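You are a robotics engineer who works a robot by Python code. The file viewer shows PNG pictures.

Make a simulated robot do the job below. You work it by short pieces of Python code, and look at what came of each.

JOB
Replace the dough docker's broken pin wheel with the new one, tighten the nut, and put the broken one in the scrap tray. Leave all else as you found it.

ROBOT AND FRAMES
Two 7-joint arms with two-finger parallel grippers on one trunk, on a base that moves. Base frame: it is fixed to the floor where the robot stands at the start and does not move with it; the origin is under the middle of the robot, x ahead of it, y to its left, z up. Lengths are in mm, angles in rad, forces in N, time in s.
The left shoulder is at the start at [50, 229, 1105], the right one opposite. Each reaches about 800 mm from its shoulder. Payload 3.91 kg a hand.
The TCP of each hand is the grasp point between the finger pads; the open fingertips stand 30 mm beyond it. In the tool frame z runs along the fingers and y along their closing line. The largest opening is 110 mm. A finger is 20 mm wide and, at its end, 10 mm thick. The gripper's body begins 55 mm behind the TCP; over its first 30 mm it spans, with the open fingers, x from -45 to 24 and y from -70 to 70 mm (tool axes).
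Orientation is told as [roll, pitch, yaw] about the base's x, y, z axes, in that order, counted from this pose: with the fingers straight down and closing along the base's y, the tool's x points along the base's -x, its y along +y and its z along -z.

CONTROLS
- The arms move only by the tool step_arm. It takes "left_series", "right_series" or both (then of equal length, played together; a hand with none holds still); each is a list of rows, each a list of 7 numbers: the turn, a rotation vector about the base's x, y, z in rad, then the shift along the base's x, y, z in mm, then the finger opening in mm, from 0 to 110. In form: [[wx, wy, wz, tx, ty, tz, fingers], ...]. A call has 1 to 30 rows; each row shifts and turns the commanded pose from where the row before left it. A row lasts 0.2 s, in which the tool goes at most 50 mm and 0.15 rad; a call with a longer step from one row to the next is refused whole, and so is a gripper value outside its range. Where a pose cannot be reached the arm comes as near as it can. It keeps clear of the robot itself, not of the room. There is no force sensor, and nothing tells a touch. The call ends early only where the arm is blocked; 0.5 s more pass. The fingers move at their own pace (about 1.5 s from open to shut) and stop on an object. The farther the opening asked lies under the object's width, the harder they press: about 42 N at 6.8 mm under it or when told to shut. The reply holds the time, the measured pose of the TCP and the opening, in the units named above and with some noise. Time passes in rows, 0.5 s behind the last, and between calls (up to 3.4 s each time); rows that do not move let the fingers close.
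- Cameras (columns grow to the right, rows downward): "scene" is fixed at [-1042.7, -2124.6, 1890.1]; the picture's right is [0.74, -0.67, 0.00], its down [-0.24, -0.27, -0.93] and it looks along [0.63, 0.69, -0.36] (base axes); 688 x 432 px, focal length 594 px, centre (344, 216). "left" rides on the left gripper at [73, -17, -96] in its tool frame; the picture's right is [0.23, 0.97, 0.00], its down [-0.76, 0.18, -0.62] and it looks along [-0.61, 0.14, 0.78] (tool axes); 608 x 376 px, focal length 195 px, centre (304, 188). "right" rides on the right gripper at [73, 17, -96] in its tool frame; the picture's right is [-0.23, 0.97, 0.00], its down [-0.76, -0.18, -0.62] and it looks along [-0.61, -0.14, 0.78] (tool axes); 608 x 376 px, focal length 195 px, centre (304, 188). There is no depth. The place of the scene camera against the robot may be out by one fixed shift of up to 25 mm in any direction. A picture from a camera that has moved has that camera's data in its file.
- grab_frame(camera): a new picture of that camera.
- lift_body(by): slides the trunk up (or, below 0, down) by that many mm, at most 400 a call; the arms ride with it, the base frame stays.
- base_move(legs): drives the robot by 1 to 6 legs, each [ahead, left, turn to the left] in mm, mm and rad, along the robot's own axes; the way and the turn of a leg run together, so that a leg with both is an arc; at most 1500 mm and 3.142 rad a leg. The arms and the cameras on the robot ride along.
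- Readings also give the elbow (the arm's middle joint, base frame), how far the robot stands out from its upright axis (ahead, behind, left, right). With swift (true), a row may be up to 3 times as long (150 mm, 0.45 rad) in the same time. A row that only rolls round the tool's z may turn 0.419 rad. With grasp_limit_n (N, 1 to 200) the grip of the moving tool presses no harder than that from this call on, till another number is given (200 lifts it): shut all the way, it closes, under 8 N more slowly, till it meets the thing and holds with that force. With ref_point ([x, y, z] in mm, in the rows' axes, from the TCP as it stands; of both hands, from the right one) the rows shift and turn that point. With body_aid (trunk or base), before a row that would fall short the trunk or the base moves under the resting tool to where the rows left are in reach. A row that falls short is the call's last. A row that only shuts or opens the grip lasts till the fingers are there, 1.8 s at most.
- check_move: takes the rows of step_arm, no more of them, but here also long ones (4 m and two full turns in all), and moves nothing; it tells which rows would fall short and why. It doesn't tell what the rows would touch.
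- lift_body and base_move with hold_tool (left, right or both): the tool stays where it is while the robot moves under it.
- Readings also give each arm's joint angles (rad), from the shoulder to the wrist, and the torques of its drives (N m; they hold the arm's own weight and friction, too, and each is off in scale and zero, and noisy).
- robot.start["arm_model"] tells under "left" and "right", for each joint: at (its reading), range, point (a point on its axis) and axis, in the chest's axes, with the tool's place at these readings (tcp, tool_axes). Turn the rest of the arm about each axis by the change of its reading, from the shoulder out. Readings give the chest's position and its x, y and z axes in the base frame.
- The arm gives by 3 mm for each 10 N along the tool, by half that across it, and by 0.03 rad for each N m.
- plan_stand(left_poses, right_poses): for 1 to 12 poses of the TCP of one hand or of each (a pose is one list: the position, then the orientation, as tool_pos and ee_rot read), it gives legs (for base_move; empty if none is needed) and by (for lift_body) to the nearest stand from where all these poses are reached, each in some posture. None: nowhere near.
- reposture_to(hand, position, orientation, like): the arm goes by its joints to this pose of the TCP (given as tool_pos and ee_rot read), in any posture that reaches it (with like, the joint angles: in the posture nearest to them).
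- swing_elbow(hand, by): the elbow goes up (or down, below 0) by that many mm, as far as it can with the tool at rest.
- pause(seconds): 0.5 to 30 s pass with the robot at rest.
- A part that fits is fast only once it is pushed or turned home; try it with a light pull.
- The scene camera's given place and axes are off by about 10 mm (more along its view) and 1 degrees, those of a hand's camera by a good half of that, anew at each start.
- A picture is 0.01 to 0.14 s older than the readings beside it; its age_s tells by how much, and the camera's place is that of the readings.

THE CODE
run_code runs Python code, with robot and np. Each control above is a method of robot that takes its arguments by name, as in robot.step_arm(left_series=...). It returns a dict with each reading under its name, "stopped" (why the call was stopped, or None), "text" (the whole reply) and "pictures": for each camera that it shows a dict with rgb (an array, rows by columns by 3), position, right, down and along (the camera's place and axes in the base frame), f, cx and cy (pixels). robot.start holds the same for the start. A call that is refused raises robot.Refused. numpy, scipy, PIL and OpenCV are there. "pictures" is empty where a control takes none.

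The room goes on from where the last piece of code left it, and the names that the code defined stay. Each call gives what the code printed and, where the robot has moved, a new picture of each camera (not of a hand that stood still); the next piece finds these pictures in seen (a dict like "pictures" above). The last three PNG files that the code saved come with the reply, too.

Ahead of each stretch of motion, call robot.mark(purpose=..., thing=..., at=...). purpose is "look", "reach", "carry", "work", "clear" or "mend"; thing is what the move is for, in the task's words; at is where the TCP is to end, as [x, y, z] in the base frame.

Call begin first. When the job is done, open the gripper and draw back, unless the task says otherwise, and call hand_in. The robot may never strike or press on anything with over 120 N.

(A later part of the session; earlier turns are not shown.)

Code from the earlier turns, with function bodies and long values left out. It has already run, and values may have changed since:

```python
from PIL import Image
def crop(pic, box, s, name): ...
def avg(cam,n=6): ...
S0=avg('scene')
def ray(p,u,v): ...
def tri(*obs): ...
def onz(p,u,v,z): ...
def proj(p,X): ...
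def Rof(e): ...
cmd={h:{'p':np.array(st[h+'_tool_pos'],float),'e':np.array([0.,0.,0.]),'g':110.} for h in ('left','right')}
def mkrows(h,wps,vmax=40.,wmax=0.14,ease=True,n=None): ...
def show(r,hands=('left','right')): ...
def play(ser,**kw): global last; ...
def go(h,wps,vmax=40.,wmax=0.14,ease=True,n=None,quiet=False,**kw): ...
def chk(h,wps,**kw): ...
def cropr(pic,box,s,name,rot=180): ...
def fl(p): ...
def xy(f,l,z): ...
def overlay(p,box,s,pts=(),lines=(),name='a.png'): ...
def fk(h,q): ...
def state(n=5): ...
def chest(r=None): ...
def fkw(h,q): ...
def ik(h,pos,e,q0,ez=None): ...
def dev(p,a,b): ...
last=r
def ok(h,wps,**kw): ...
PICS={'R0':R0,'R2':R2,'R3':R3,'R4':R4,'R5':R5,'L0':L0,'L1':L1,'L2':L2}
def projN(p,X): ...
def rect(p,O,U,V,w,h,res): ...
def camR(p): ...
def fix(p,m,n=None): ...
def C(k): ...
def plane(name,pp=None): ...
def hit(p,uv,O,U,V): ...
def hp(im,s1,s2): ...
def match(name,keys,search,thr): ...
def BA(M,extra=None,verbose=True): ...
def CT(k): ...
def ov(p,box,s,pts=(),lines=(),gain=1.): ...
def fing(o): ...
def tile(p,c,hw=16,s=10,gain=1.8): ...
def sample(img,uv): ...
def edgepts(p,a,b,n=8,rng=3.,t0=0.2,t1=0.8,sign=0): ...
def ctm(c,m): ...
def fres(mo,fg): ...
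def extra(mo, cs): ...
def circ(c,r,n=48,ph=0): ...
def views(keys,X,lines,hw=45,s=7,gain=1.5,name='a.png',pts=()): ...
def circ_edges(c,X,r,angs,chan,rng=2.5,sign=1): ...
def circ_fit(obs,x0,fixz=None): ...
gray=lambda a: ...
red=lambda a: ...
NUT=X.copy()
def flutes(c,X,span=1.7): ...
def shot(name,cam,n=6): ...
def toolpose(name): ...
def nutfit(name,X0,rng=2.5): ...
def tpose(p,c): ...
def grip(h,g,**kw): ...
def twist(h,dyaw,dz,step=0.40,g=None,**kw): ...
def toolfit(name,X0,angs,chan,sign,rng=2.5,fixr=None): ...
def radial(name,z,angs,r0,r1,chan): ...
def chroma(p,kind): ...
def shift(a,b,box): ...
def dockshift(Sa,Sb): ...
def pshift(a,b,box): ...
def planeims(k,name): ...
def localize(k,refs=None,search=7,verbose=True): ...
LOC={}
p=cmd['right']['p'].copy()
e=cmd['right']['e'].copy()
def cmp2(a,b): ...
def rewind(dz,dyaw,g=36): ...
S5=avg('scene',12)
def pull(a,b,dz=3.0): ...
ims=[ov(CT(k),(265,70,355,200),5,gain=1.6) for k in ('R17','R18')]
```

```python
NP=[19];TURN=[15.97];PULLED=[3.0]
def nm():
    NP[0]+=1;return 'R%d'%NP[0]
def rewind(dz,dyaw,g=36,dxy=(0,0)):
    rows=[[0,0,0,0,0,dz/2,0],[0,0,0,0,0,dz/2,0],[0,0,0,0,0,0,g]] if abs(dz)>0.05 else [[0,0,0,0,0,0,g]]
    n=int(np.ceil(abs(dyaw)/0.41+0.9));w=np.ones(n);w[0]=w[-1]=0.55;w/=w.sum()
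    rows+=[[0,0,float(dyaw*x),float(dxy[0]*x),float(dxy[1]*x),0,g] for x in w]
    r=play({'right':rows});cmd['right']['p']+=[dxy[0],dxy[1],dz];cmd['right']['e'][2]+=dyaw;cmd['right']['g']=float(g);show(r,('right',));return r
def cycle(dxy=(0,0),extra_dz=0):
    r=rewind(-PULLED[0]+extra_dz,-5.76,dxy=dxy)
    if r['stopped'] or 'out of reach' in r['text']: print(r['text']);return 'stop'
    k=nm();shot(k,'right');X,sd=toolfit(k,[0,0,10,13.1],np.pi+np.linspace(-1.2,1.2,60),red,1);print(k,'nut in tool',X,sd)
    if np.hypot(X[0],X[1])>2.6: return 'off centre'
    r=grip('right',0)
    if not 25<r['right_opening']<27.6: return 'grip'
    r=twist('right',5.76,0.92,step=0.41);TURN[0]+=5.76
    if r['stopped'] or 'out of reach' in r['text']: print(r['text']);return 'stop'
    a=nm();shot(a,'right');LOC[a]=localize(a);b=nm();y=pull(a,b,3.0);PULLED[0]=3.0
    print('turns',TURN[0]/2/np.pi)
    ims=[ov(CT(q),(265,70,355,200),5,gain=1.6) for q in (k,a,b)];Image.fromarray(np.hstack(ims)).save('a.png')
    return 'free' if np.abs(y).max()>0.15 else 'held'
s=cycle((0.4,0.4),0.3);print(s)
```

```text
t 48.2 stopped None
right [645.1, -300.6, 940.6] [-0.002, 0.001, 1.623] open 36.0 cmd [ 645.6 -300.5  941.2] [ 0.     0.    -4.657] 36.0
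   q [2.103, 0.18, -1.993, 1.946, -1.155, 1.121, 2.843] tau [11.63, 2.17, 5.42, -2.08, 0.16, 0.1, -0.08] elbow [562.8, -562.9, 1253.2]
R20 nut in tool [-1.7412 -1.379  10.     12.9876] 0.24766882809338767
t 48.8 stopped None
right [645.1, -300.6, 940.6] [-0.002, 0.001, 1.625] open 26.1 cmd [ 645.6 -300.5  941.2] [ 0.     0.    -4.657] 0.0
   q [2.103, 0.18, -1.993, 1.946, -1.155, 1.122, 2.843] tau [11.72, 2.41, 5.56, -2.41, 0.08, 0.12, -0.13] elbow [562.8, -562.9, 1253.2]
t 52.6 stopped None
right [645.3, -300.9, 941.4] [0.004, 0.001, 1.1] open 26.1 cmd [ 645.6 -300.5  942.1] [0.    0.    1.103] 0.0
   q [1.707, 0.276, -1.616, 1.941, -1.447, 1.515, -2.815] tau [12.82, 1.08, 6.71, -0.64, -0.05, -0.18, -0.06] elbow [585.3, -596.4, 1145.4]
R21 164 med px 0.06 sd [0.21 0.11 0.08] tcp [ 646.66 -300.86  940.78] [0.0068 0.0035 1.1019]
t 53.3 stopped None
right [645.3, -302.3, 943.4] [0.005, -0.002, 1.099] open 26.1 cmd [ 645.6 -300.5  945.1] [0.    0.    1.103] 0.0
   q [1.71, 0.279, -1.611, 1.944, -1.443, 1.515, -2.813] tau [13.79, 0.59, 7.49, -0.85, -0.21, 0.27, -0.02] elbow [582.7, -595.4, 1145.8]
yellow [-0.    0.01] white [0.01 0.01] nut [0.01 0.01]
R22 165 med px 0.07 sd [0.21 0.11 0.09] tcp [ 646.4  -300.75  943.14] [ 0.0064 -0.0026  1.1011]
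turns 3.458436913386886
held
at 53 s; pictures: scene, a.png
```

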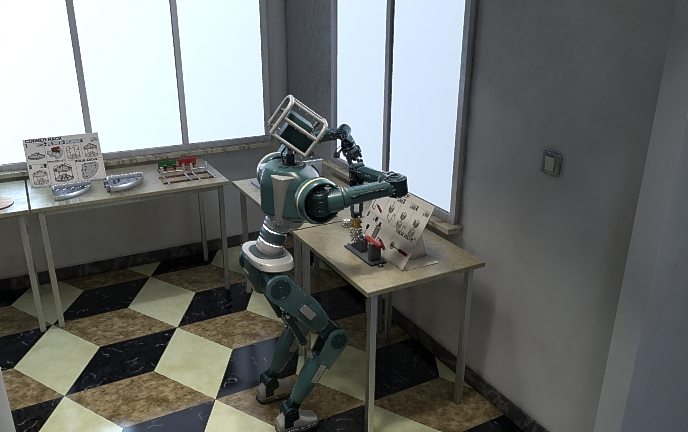

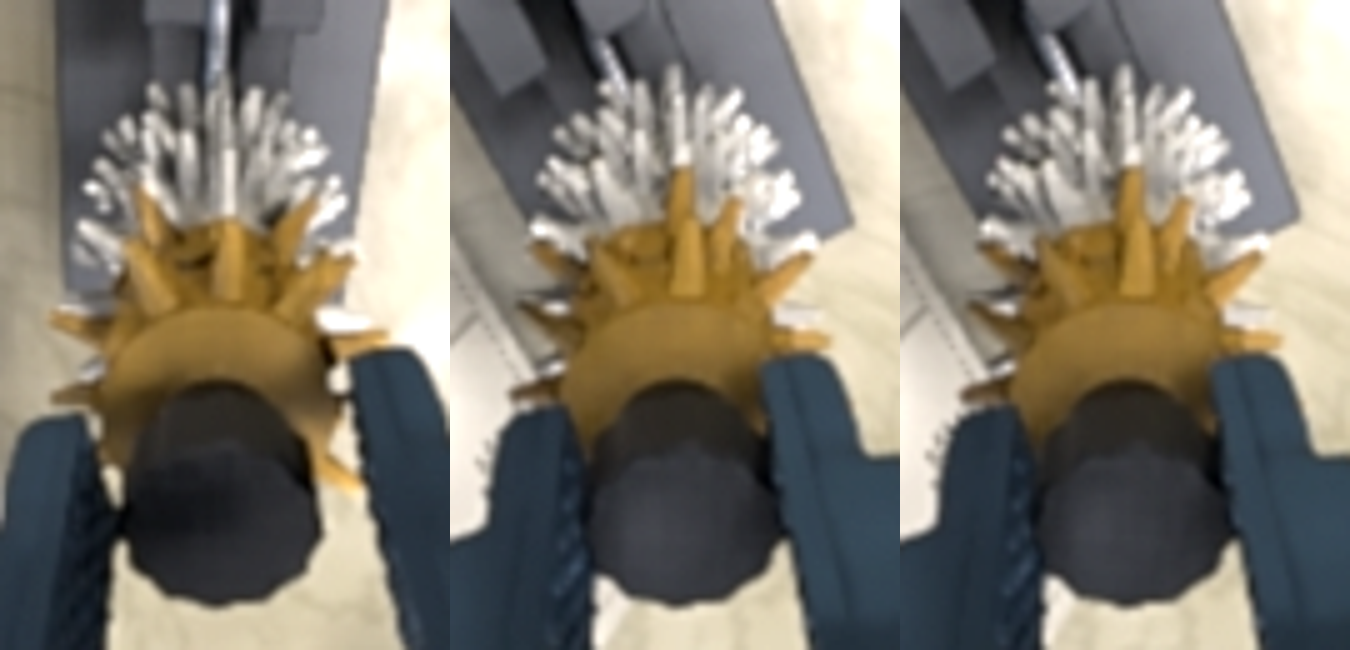

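```python
s=cycle((0.9,0.7),0.3);print(s)
if s=='held':
    s=cycle();print(s)
```

```text
t 57.5 stopped None
right [645.2, -300.6, 943.3] [-0.003, -0.002, 1.619] open 36.1 cmd [ 646.4 -299.8  942.4] [ 0.     0.    -4.657] 36.0
   q [2.101, 0.185, -1.984, 1.941, -1.154, 1.131, 2.84] tau [11.63, 1.86, 5.42, -2.27, 0.18, 0.09, -0.13] elbow [558.7, -563.6, 1253.4]
R23 nut in tool [-1.5719  0.0478 10.     12.8626] 0.24993859890692127
t 58.1 stopped None
right [646.8, -301.0, 943.2] [-0.004, -0.001, 1.621] open 25.9 cmd [ 646.4 -299.8  942.4] [ 0.     0.    -4.657] 0.0
   q [2.1, 0.185, -1.986, 1.943, -1.155, 1.129, 2.84] tau [11.4, 1.87, 5.56, -2.49, 0.18, 0.15, -0.12] elbow [560.6, -562.1, 1249.8]
t 62.0 stopped None
right [646.6, -302.3, 943.7] [0.0, 0.005, 1.106] open 25.9 cmd [ 646.4 -299.8  943.3] [0.    0.    1.103] 0.0
   q [1.695, 0.274, -1.602, 1.936, -1.456, 1.536, -2.82] tau [12.75, 0.14, 6.67, -1.48, -0.16, -0.24, -0.11] elbow [585.0, -595.3, 1143.5]
R24 164 med px 0.07 sd [0.21 0.11 0.08] tcp [ 648.15 -301.58  942.45] [0.001  0.0057 1.106 ]
t 62.6 stopped None
right [647.1, -302.4, 946.2] [-0.001, 0.006, 1.102] open 25.9 cmd [ 646.4 -299.8  946.3] [0.    0.    1.103] 0.0
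   q [1.7, 0.272, -1.599, 1.934, -1.45, 1.539, -2.819] tau [13.1, 0.46, 7.42, -1.47, -0.15, -0.33, -0.07] elbow [583.9, -594.7, 1145.6]
yellow [ 0.01 -0.89] white [ 0.03 -0.23] nut [0.03 0.01]
R25 172 med px 0.07 sd [0.22 0.1  0.08] tcp [ 648.48 -301.46  945.11] [0.0011 0.007  1.1038]
turns 4.3751693855962035
free
at 63 s; pictures: scene, a.png
```

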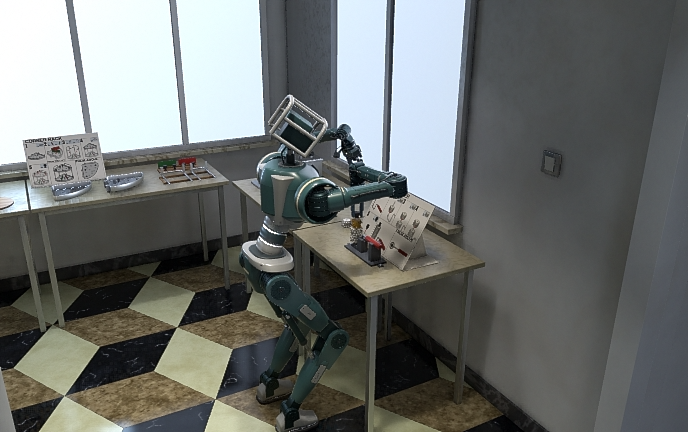

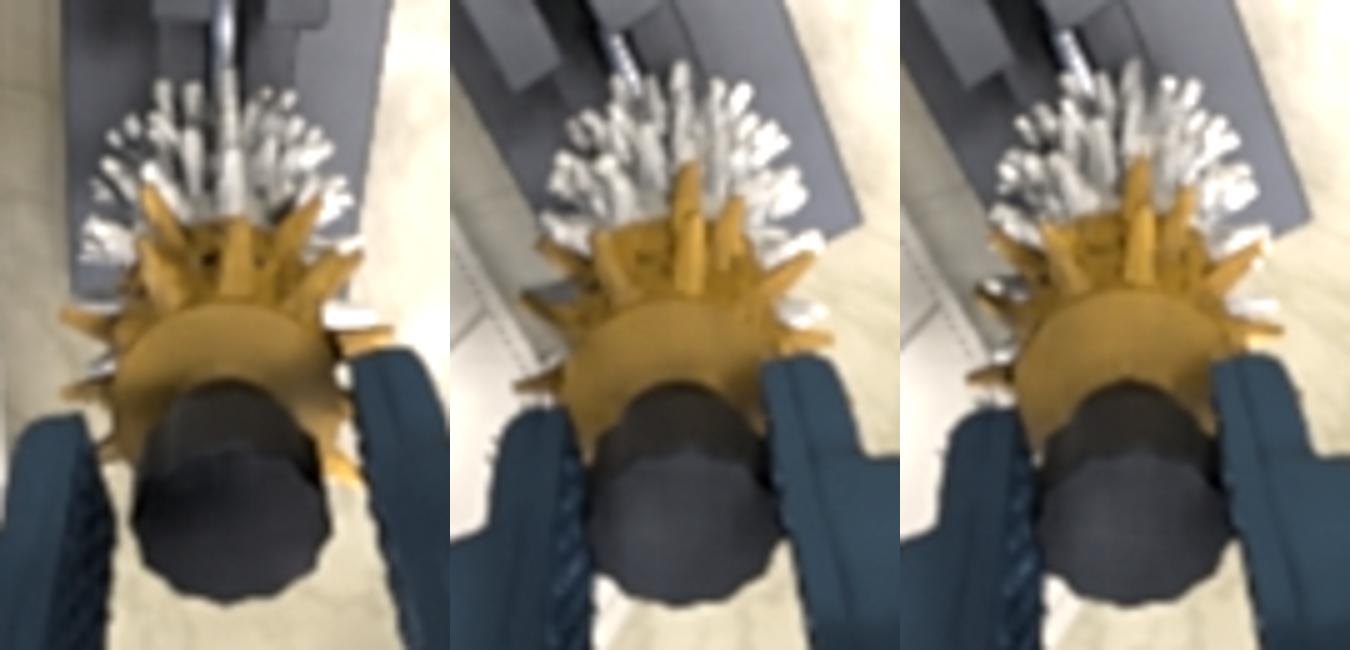

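```python
NUTOFF=dict(p=cmd['right']['p'].copy()-[0,0,3],e=cmd['right']['e'].copy())
p=cmd['right']['p'].copy();e=cmd['right']['e'].copy()
park=xy(750,-358,965)
ok('right',[(p+[0,0,24],e,0),(park,[0,0,0.49],0)])
robot.mark(purpose='carry',thing="dough docker's nut (off the axle, held aside)",at=[float(v) for v in park])
r=go('right',[(p+[0,0,24],e,0)],vmax=8)
shot('R26','right');LOC['R26']=localize('R26')
S6=avg('scene',12);dockshift(S0,S6)
ims=[ov(CT(q),(265,60,355,200),6,gain=1.6) for q in ('R25','R26')];Image.fromarray(np.hstack(ims)).save('a.png')
```

```text
every row is in reach
t 63.7 stopped None
right [646.4, -300.1, 970.1] [-0.001, 0.004, 1.102] open 25.9 cmd [ 646.4 -299.8  970.3] [0.    0.    1.103] 0.0
   q [1.737, 0.271, -1.555, 1.923, -1.4, 1.574, -2.822] tau [12.33, 1.15, 6.43, -1.14, 0.17, 0.08, -0.1] elbow [580.4, -592.7, 1155.8]
R26 171 med px 0.06 sd [0.19 0.12 0.09] tcp [ 648.19 -299.94  969.67] [0.0003 0.0041 1.1026]
handle left [ 0.0418 -0.0069] handle right [0.07   0.0172] wheel bottom [ 0.1016 -0.0092] card red [-0.0062 -0.0004]
at 64 s; pictures: scene, right, a.png
```

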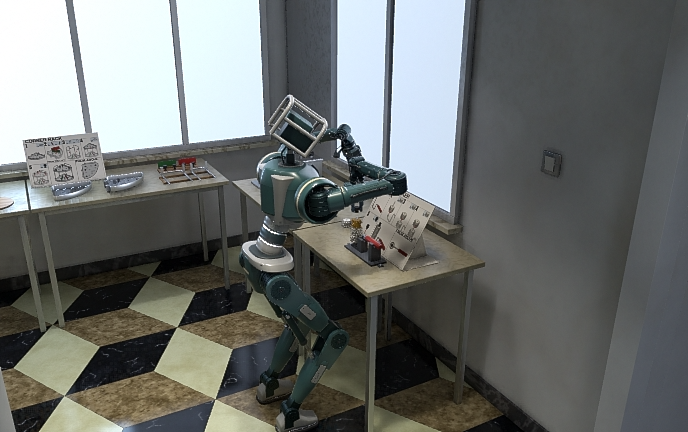

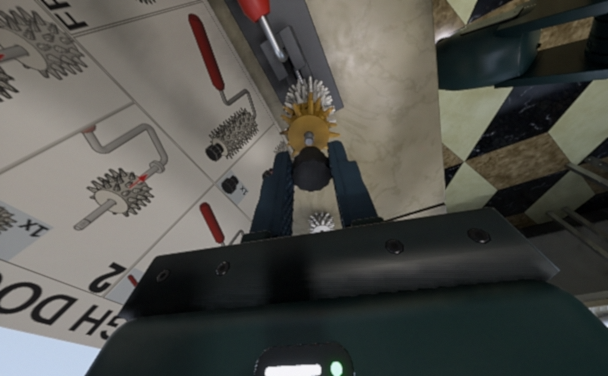

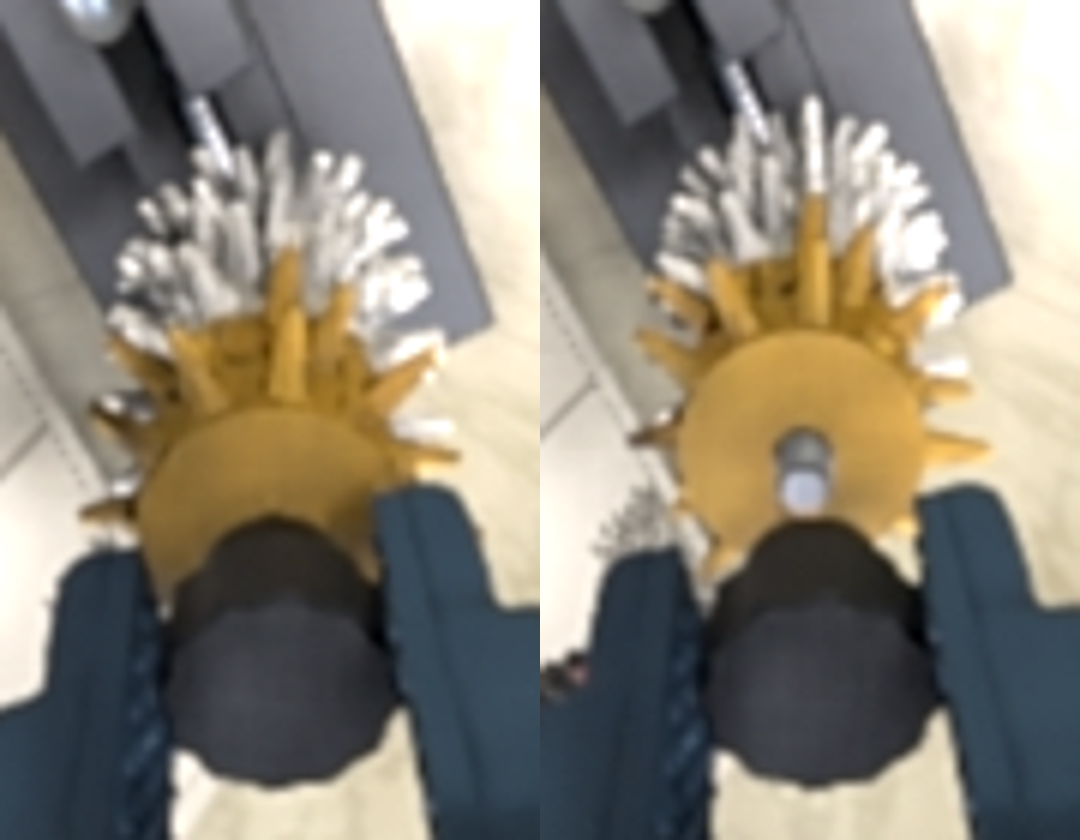

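```python
r=go('right',[(park,[0,0,0.49],0)],vmax=38)
shot('R27','right');LOC['R27']=localize('R27')
hov=([646.8,-300.5,965],[0,0,-0.232],85)
if ok('left',[hov,([646.8,-300.5,903],[0,0,-0.232],80)]):
    robot.mark(purpose='reach',thing='broken pin wheel',at=[646.8,-300.5,903])
    r=go('left',[hov],vmax=38)
    shot('L3','left');LOC['L3']=localize('L3',search=10)
    views(['R27','L3'],np.array([646.8,-300.5,900]),[circ([646.8,-300.5,904],18.3),circ([646.8,-300.5,917],4)],hw=50,s=7)
```

```text
t 65.7 stopped None
right [651.0, -518.1, 965.5] [-0.001, -0.006, 0.484] open 25.9 cmd [ 651.2 -516.3  965. ] [0.   0.   0.49] 0.0
   q [1.768, 0.922, -1.625, 2.037, -1.421, 1.607, -2.745] tau [11.72, -0.83, 6.32, -0.84, 0.08, 0.09, -0.04] elbow [444.8, -735.9, 1142.0]
R27 169 med px 0.09 sd [0.19 0.1  0.13] tcp [ 654.26 -517.91  965.15] [-0.0004 -0.0013  0.4872]
every row is in reach
t 68.1 stopped None
left [647.2, -300.0, 963.4] [-0.003, 0.003, -0.228] open 84.8 cmd [ 646.8 -300.5  965. ] [ 0.     0.    -0.232] 85.0
   q [1.663, 0.319, -1.489, 1.962, -1.445, 1.637, -1.487] tau [12.58, 1.34, 4.97, -0.32, -0.22, -0.03, 0.06] elbow [718.2, -7.3, 1131.8]
L3 222 med px 0.09 sd [0.19 0.1  0.08] tcp [ 648.75 -300.52  963.48] [-0.0036  0.0042 -0.2282]
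at 68 s; pictures: scene, right, left, a.png
```

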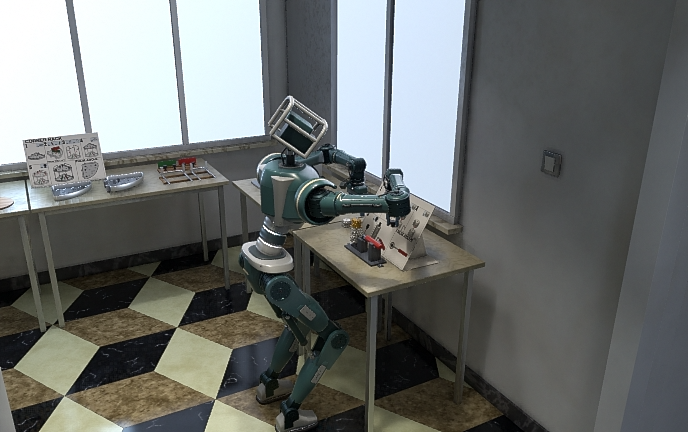

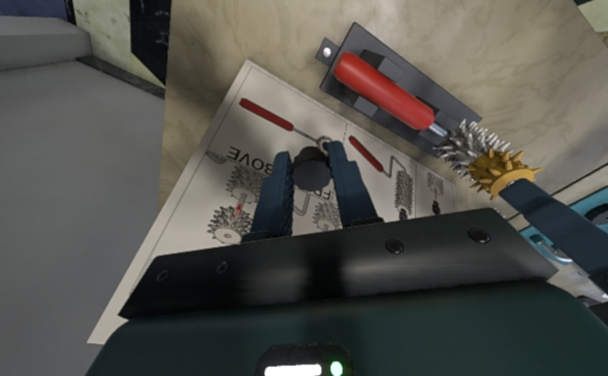

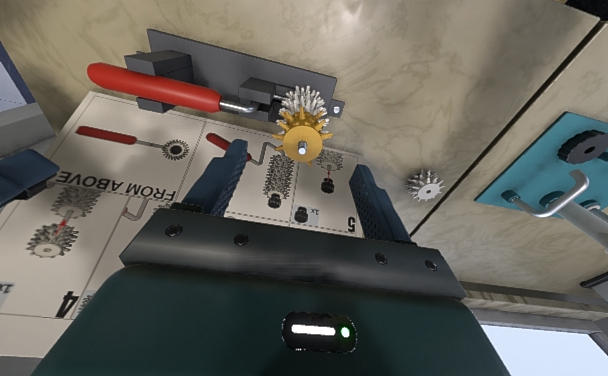

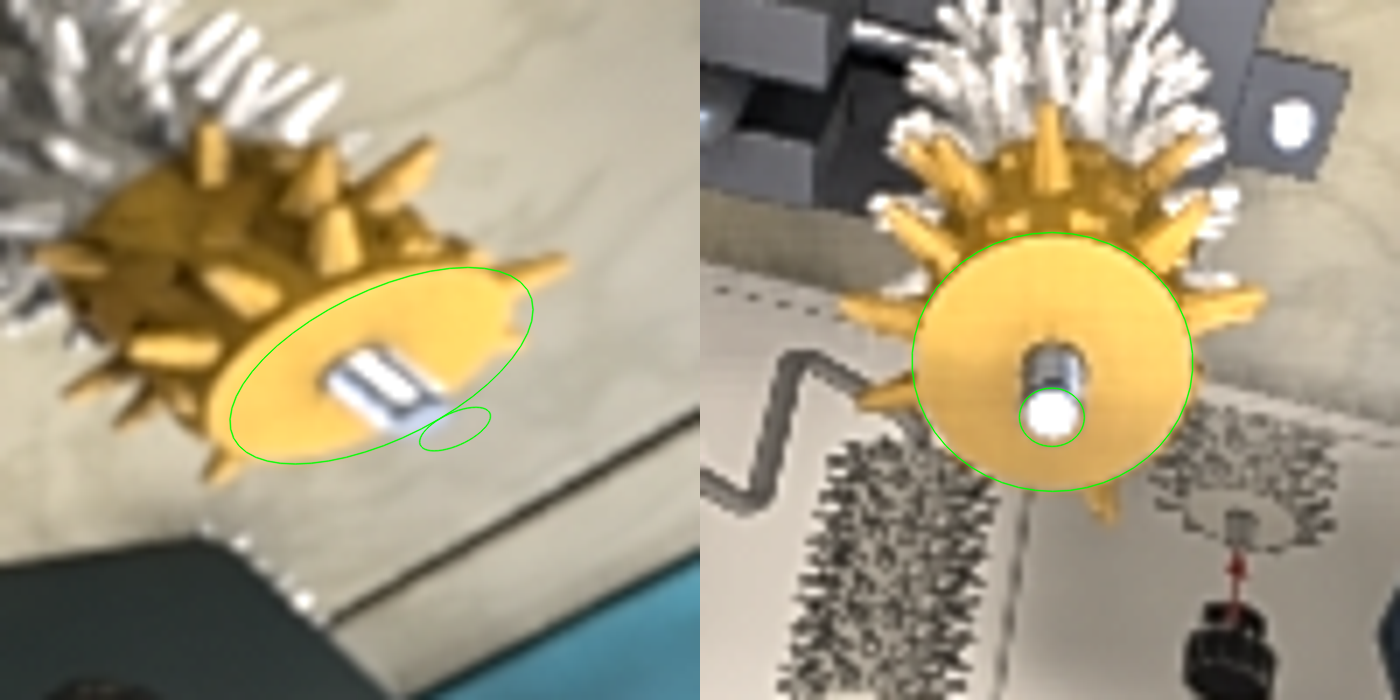

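```python
yel=lambda a:(a[...,0]-a[...,2])
W=np.array([647.5,-300.5,902.5,18.0])
for it in range(3):
    obs=[]
    for k in ['R26','R27','L3']:
        c=C(k);d=W[:3]-c['position'];az=np.arctan2(d[1],d[0])
        obs.append((c,circ_edges(c,W[:3],W[3],az+np.pi+np.linspace(-1.0,1.0,30),red,sign=-1,rng=2.5)))
        an=np.linspace(-1.3,1.3,30) if k!='R26' else np.r_[np.linspace(-1.7,-1.2,8),np.linspace(1.2,1.7,8)]
        obs.append((c,circ_edges(c,W[:3],W[3],az+an,yel,sign=-1,rng=2.5)))
    W,sd=circ_fit([o for o in obs if len(o[1])],W);print(W,sd)
def uvz(k,X,hw,s,x,y,off=0):
    u,v=proj(C(k),X).astype(int);return (u-hw+(x-off)/s,v-hw+y/s)
X0=np.array([646.8,-300.5,900])
tip,e_=tri((C('R26'),265+(803-540)/6,60+488/6),(C('R27'),*uvz('R27',X0,50,7,420,413)),(C('L3'),*uvz('L3',X0,50,7,1052,413,700)));print('tip',tip,e_)
views(['R26','R27','L3'],W[:3],[circ(W,W[3]),circ(tip,3.5)],hw=32,s=7,gain=1.2)
x,_=tri((C('L1'),110+51.1,95+30.8),(C('L3'),428,190),(C('R15'),218,226.5));print(x,_)
views(['L1','L3','R15','R26'],x-[0,0,15],[circ(x,18),circ(x-[0,0,36],18)],hw=30,s=10,gain=1.0,name='b.png')
```

```text
[ 648.3146 -300.2458  901.2911   18.4678] 0.5022299462274177
[ 648.3548 -300.2453  901.1749   18.4532] 0.4469891947700762
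[ 648.3605 -300.2259  901.1592   18.4578] 0.46551087763002236
tip [ 648.1 -300.6  912.6] [0.1, 0.4, 0.4]
[791.  -72.5 795.3] [0.6, 2.6, 2.0]
at 68 s; pictures: a.png, b.png
```

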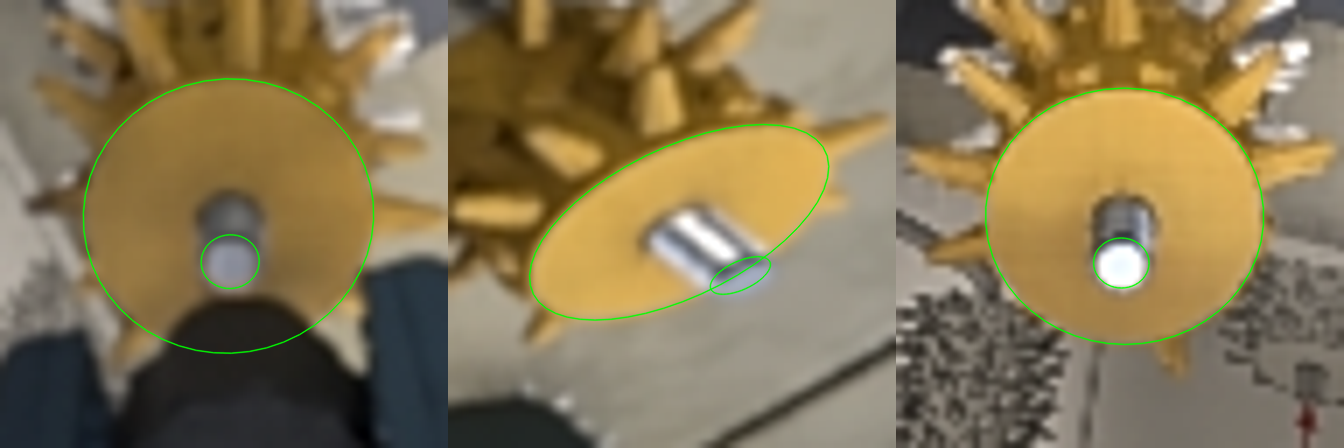

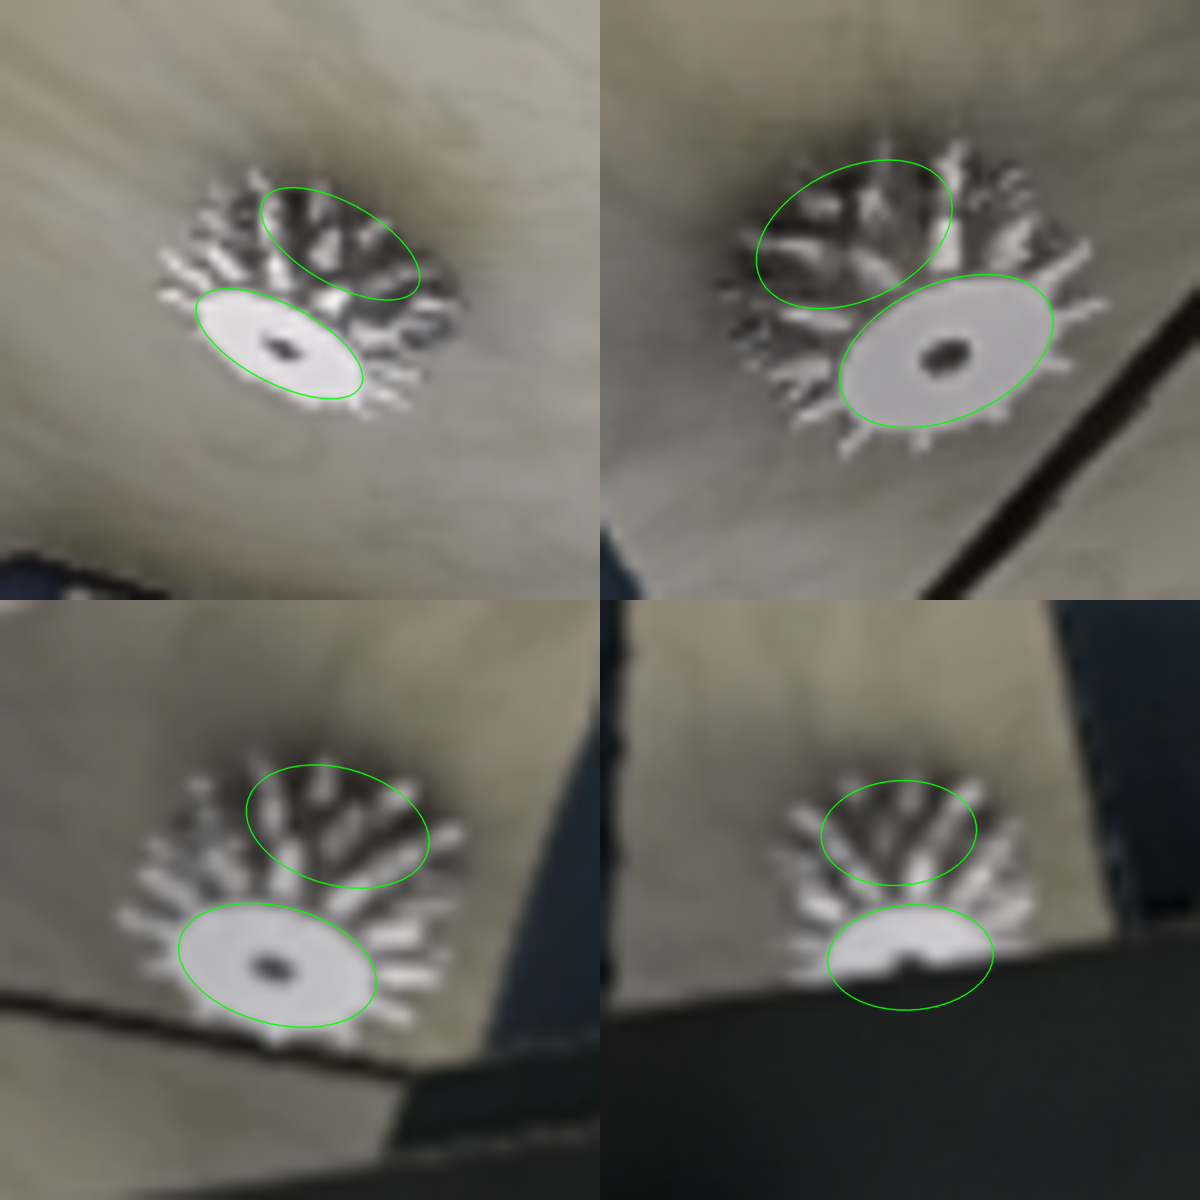

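```python
NEW=np.array([791.0,-72.5,795.3])
r=go('left',[([646.6,-300.3,901],[0,0,-0.232],74)],vmax=20)
shot('L4','left');LOC['L4']=localize('L4')
r=grip('left',0,grasp_limit_n=20)
shot('L5','left');LOC['L5']=localize('L5');shot('R28','right')
ims=[ov(CT(q),(235,80,375,230),5,gain=1.1,lines=[circ([0,0,-1],18.45)]) for q in ('L4','L5')];Image.fromarray(np.hstack(ims)).save('a.png')
crop(PICS['R28'],(420,100,608,260),6,'b.png')
```

```text
t 69.9 stopped None
left [648.7, -300.8, 900.7] [0.007, 0.002, -0.228] open 73.4 cmd [ 646.6 -300.3  901. ] [ 0.     0.    -0.232] 74.0
   q [1.559, 0.318, -1.595, 1.97, -1.592, 1.555, -1.485] tau [12.75, 0.51, 4.67, 0.01, -0.19, 0.04, 0.01] elbow [723.9, -11.3, 1099.1]
L4 159 med px 0.1 sd [0.2  0.12 0.11] tcp [ 649.59 -300.3   899.88] [ 0.0043  0.0026 -0.2287]
t 71.5 stopped None
left [648.7, -300.8, 900.9] [0.007, 0.002, -0.228] open 54.3 cmd [ 646.6 -300.3  901. ] [ 0.     0.    -0.232] 0.0
   q [1.559, 0.318, -1.595, 1.97, -1.59, 1.557, -1.485] tau [12.8, 0.71, 4.84, 0.22, -0.18, 0.07, 0.04] elbow [723.9, -11.3, 1099.1]
L5 152 med px 0.1 sd [0.2  0.13 0.12] tcp [ 649.55 -300.24  900.1 ] [ 0.0048  0.0021 -0.229 ]
at 72 s; pictures: scene, left, a.png, b.png
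```

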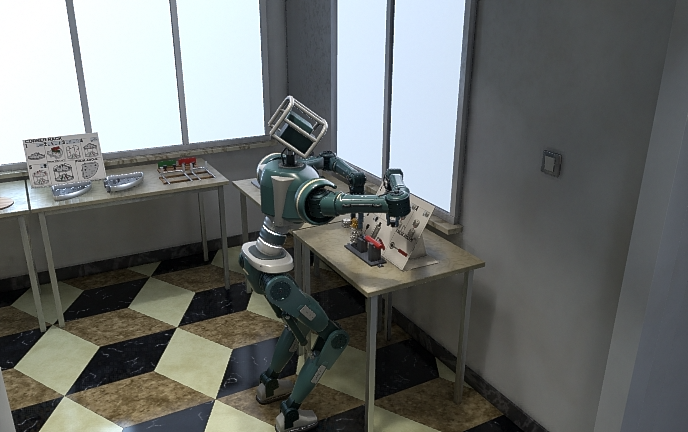

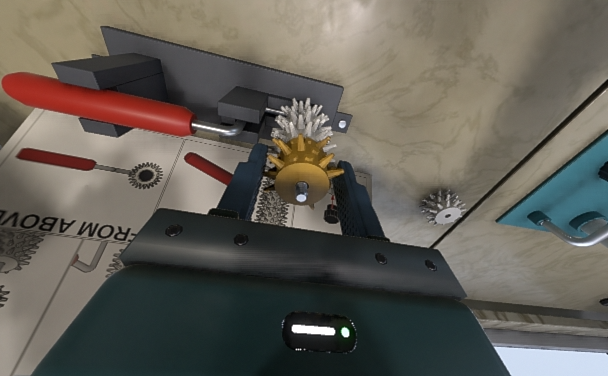

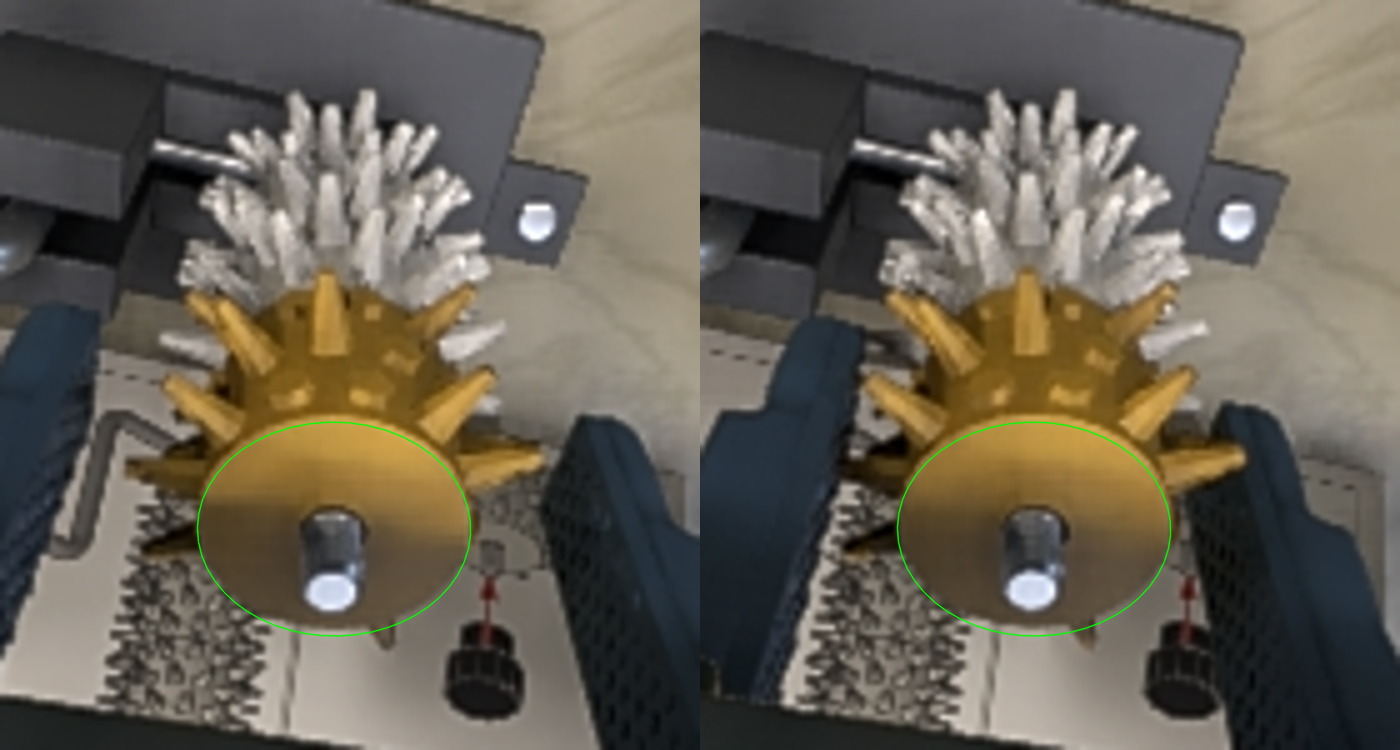

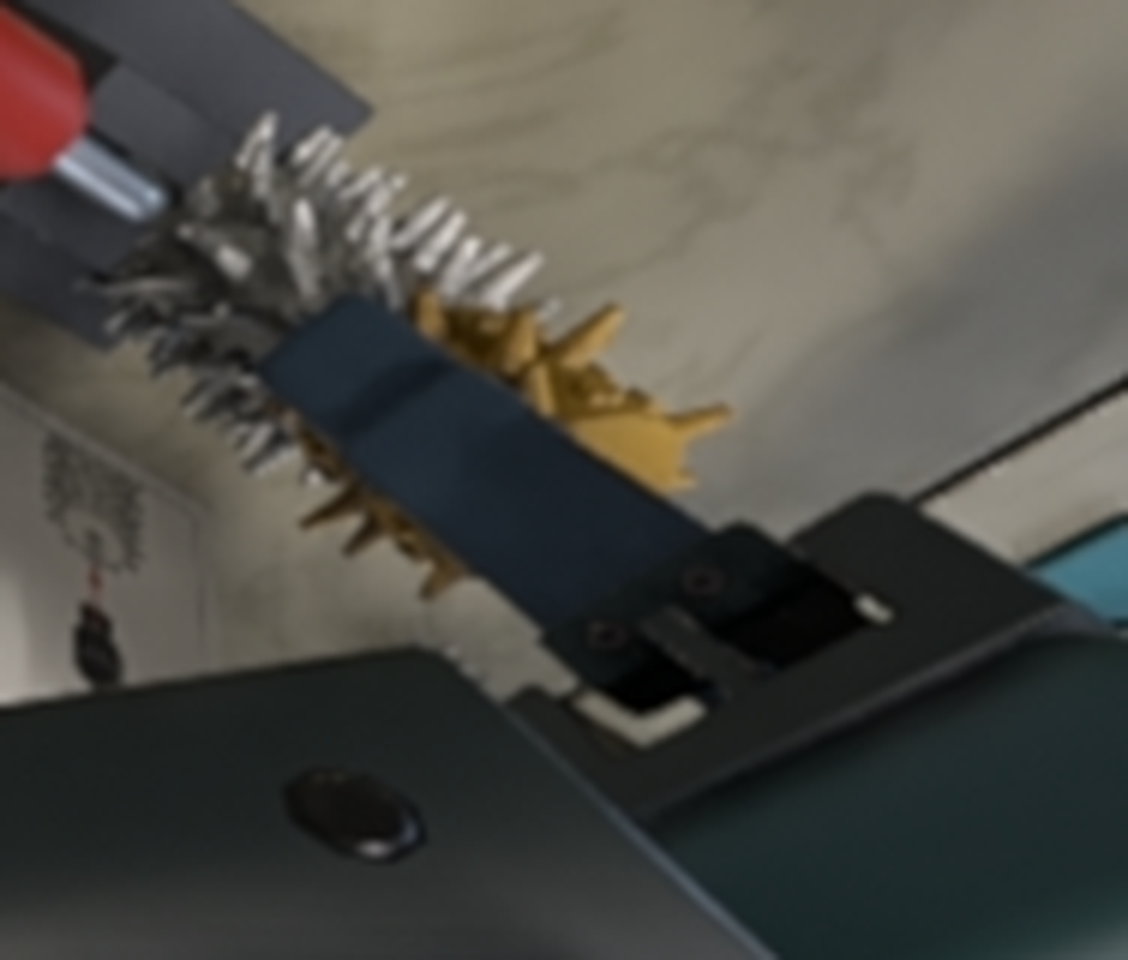

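```python
T_=xy(1057,48,800)
robot.mark(purpose='carry',thing='broken pin wheel (to the scrap tray)',at=[float(v) for v in T_])
pL=cmd['left']['p'].copy();eL=cmd['left']['e'].copy()
r=go('left',[(pL+[0,0,25],eL,0)],vmax=9)
shot('L6','left');LOC['L6']=localize('L6');shot('R29','right')
S7=avg('scene',10);dockshift(S6,S7)
print('handle',pshift('R28','R29',(340,55,445,135)),'white',pshift('R28','R29',(450,120,475,150)))
ims=[ov(CT(q),(235,80,375,230),5,gain=1.1) for q in ('L5','L6')];Image.fromarray(np.hstack(ims)).save('a.png')
crop(PICS['R29'],(420,100,608,260),5,'b.png')
```

```text
t 72.6 stopped None
left [647.3, -299.5, 925.3] [0.007, 0.002, -0.228] open 54.3 cmd [ 646.6 -300.3  926. ] [ 0.     0.    -0.232] 0.0
   q [1.593, 0.319, -1.564, 1.976, -1.545, 1.581, -1.482] tau [13.17, 0.5, 4.84, -0.22, -0.09, 0.16, 0.05] elbow [718.0, -11.1, 1112.9]
L6 162 med px 0.1 sd [0.21 0.13 0.11] tcp [ 648.6  -299.68  924.58] [ 0.0049  0.002  -0.2291]
handle left [-0.005  -0.0412] handle right [ 0.0077 -0.0286] wheel bottom [-0.1182  0.3323] card red [0.0414 0.0056]
handle [-0.01 -0.  ] white [ 0.25 -0.24]
at 73 s; pictures: scene, left, a.png, b.png
```

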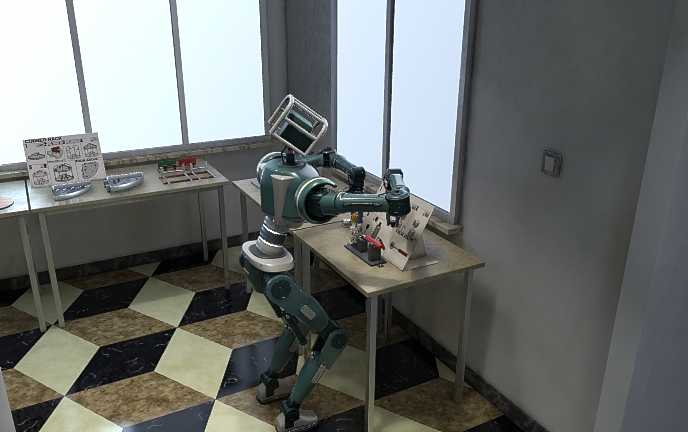

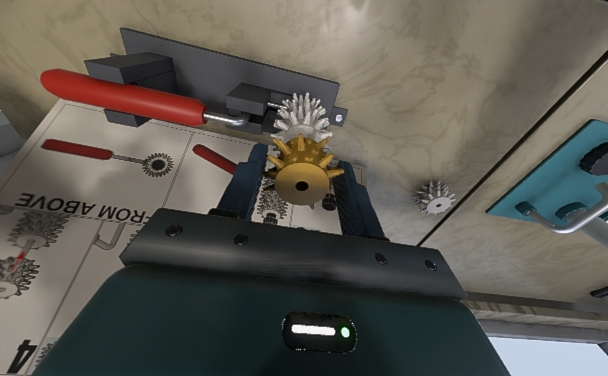

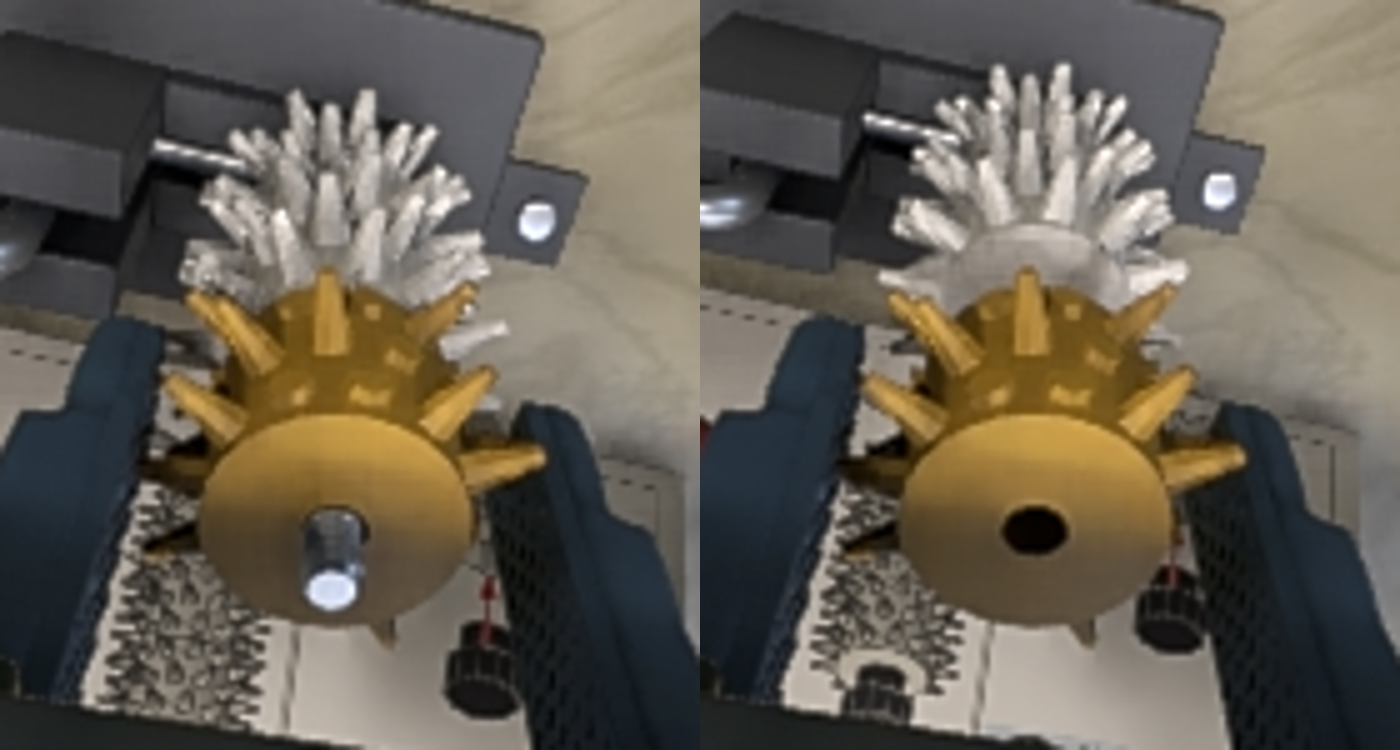

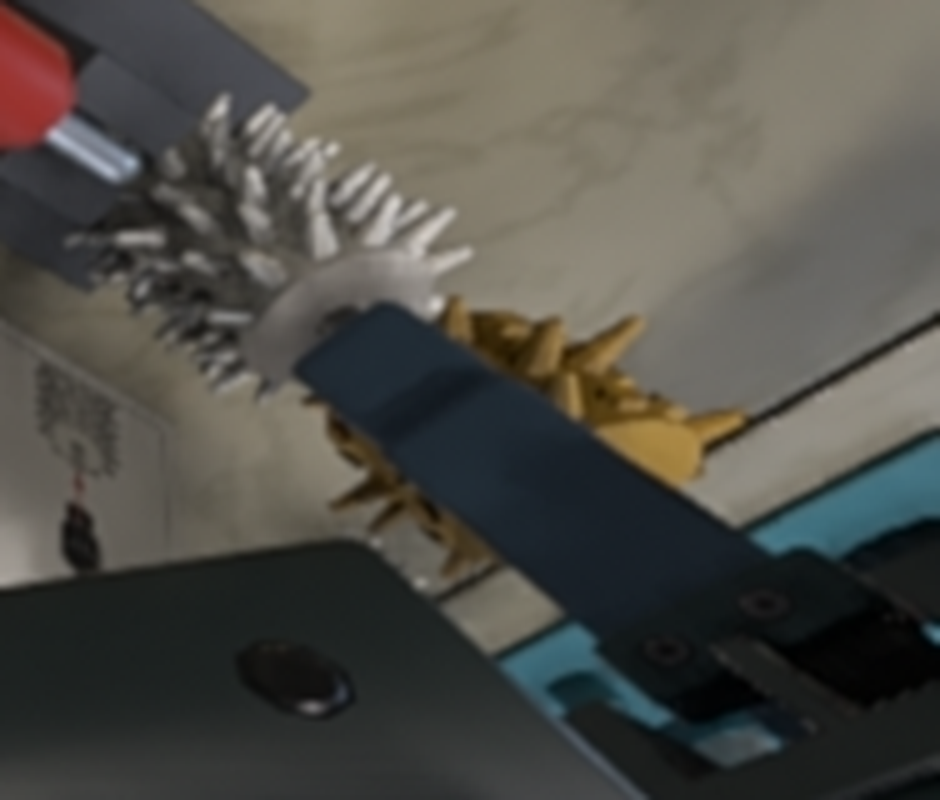

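```python
for n,a,b in [('rimFR',(160+502/6,30+405/6),(110+16.8,95+61.5)),('rimBR',(160+515/6,30+625/6),(110+25.5,95+76.5)),('cardTL',(160+92/6,30+792/6),(275/5,1063/5))]:
    x,_=tri((C('L2'),*a),(C('L1'),*b));print(n,x,fl(x),_)
for n,(u,v) in [('rim FR',(160+500/6,30+398/6)),('rim BR',(160+512/6,30+628/6)),('rim FL',(160+880/6,30+485/6)),('rim BL',(160+822/6,30+695/6))]:
    p=onz(C('L2'),u,v,797);print(n,p,fl(p))
pit=-0.45
path=[(pL+[0,0,62],eL,0),(xy(735,-75,975),[0,-0.08,-0.232],0),(xy(800,40,965),[0,-0.2,-0.232],0),(xy(900,68,930),[0,-0.35,-0.232],0),(xy(1000,62,885),[0,pit,-0.232],0),(xy(1040,52,860),[0,pit,-0.232],0)]
ok('left',path+[(xy(1048,48,800),[0,pit,-0.232],0)])
cp,ca=chest();CA=ca.T
q=np.array(last['left_joint angles'])
for p_,e_,g_ in path+[(xy(1048,48,800),[0,pit,-0.232],0)]:
    q,err=ik('left',np.array(p_),e_,q);P_,R_,pts=fkw('left',q);print(fl(P_),q.round(2),round(err,2),'wrist',fl(pts[5]),'elbow',fl(pts[3]))
```

```text
rimFR [ 967.2 -237.6  803. ] [995.8 -15.8 803. ] [0.4, 0.4]
rimBR [1071.2 -263.7  800.3] [1103.   -18.1  800.3] [0.2, 0.2]
cardTL [ 883.2 -235.  1022.6] [ 913.4  -32.  1022.6] [0.1, 0.1]
rim FR [ 968.8 -240.5  797. ] [998.  -18.3 797. ]
rim BR [1076.8 -267.1  797. ] [1109.3  -20.1  797. ]
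rim FL [ 996.8 -113.6  797. ] [997.  111.7 797. ]
rim BL [1107.7 -139.1  797. ] [1110.8  111.5  797. ]
every row is in reach
[ 697.3 -148.5  963. ] [ 1.65  0.32 -1.5   1.97 -1.46  1.63 -1.49] 0.0 wrist [ 697.3 -148.5 1153. ] elbow [ 704.7  151.4 1133. ]
[735. -75. 975.] [ 1.67  0.56 -1.49  2.04 -1.51  1.65 -1.66] 0.0 wrist [ 719.8  -74.9 1164.4] elbow [ 677.2  221.5 1137.1]
[800.  40. 965.] [ 1.65  0.89 -1.52  2.   -1.66  1.56 -2.03] 0.0 wrist [ 762.3   40.3 1151.2] elbow [ 616.5  302.  1125.2]
[900.  68. 930.] [ 1.58  0.83 -1.57  1.71 -1.84  1.35 -2.23] 0.0 wrist [ 834.9   68.5 1108.5] elbow [ 630.4  288.9 1108.3]
[1000.   62.  885.] [ 1.49  0.6  -1.6   1.27 -1.92  1.13 -2.4 ] 0.0 wrist [ 917.4   62.6 1056.1] elbow [ 671.3  233.1 1084.2]
[1040.   52.  860.] [ 1.44  0.44 -1.59  0.97 -1.88  1.07 -2.53] 0.0 wrist [ 957.4   52.6 1031.1] elbow [ 691.7  188.  1069.4]
[1048.   48.  800.] [ 1.34  0.35 -1.6   0.8  -1.89  0.95 -2.58] 0.0 wrist [965.4  48.6 971.1] elbow [ 695.2  161.6 1039.2]
at 73 s; pictures: scene
```

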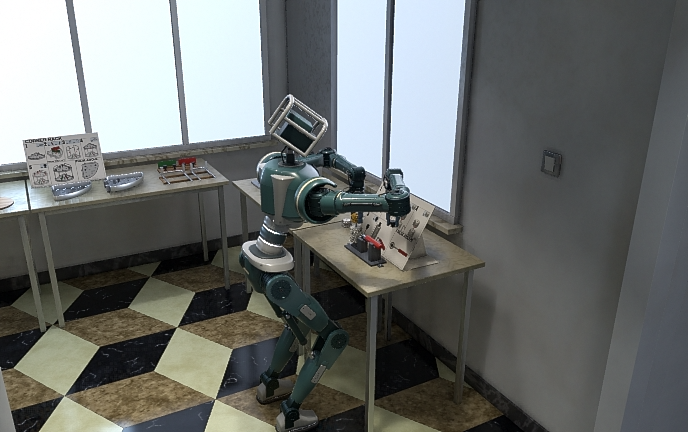

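```python
def smooth(h,wps,it=2):
    c=cmd[h];K=[np.r_[c['p'],c['e'],c['g']]]+[np.r_[np.array(p,float),np.array(e,float),g] for p,e,g in wps]
    for _ in range(it):
        N=[K[0]]
        for i,(a,b) in enumerate(zip(K[:-1],K[1:])):
            if i>0: N.append(.75*a+.25*b)
            if i<len(K)-2: N.append(.25*a+.75*b)
        N.append(K[-1]);K=N
    return [(k[:3],k[3:6],k[6]) for k in K[1:]]
pit=-0.35
up=(pL+[0,0,60],eL,0)
rows1,q1=mkrows('left',[up],vmax=14,ease=False)
save=dict(cmd['left']);cmd['left']={'p':q1[:3].copy(),'e':q1[3:6].copy(),'g':0.}
path=smooth('left',[(pL+[0,0,78],eL,0),(xy(770,60,970),[0,-0.15,-0.232],0),(xy(900,88,930),[0,-0.28,-0.232],0),(xy(1005,70,885),[0,pit,-0.232],0),(xy(1034,48,856),[0,pit,-0.232],0)])
rows2,q2=mkrows('left',path,vmax=36)
cmd['left']=save
t=robot.check_move(left_series=(rows1+rows2+[[0,0,0,2,0,-49,0]]))['text'];print(t,len(rows1+rows2))
if 'every row is in reach' in t:
    r=play({'left':rows1+rows2});cmd['left']={'p':q2[:3].copy(),'e':q2[3:6].copy(),'g':0.};show(r,('left',))
    shot('L7','left');shot('R30','right')
    rim=[xy(996,-18,801),xy(1105,-18,801),xy(1105,111,801),xy(996,111,801),xy(996,-18,801)]
    Image.fromarray(ov(C('L7'),(180,30,430,240),5,gain=1.4,lines=[rim])).save('a.png')
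    crop(PICS['R30'],(420,100,608,260),5,'b.png')
```

```text
every row is in reach 19
t 76.8 stopped None
left [1018.6, -181.5, 856.0] [0.007, -0.353, -0.231] open 54.3 cmd [1018.6 -183.9  856. ] [ 0.    -0.35  -0.232] 0.0
   q [1.431, 0.398, -1.536, 0.887, -1.843, 1.173, -2.601] tau [18.42, 1.48, 3.68, 0.82, -0.39, -0.32, 0.09] elbow [720.4, 13.9, 1063.4]
at 77 s; pictures: scene, left, a.png, b.png
```

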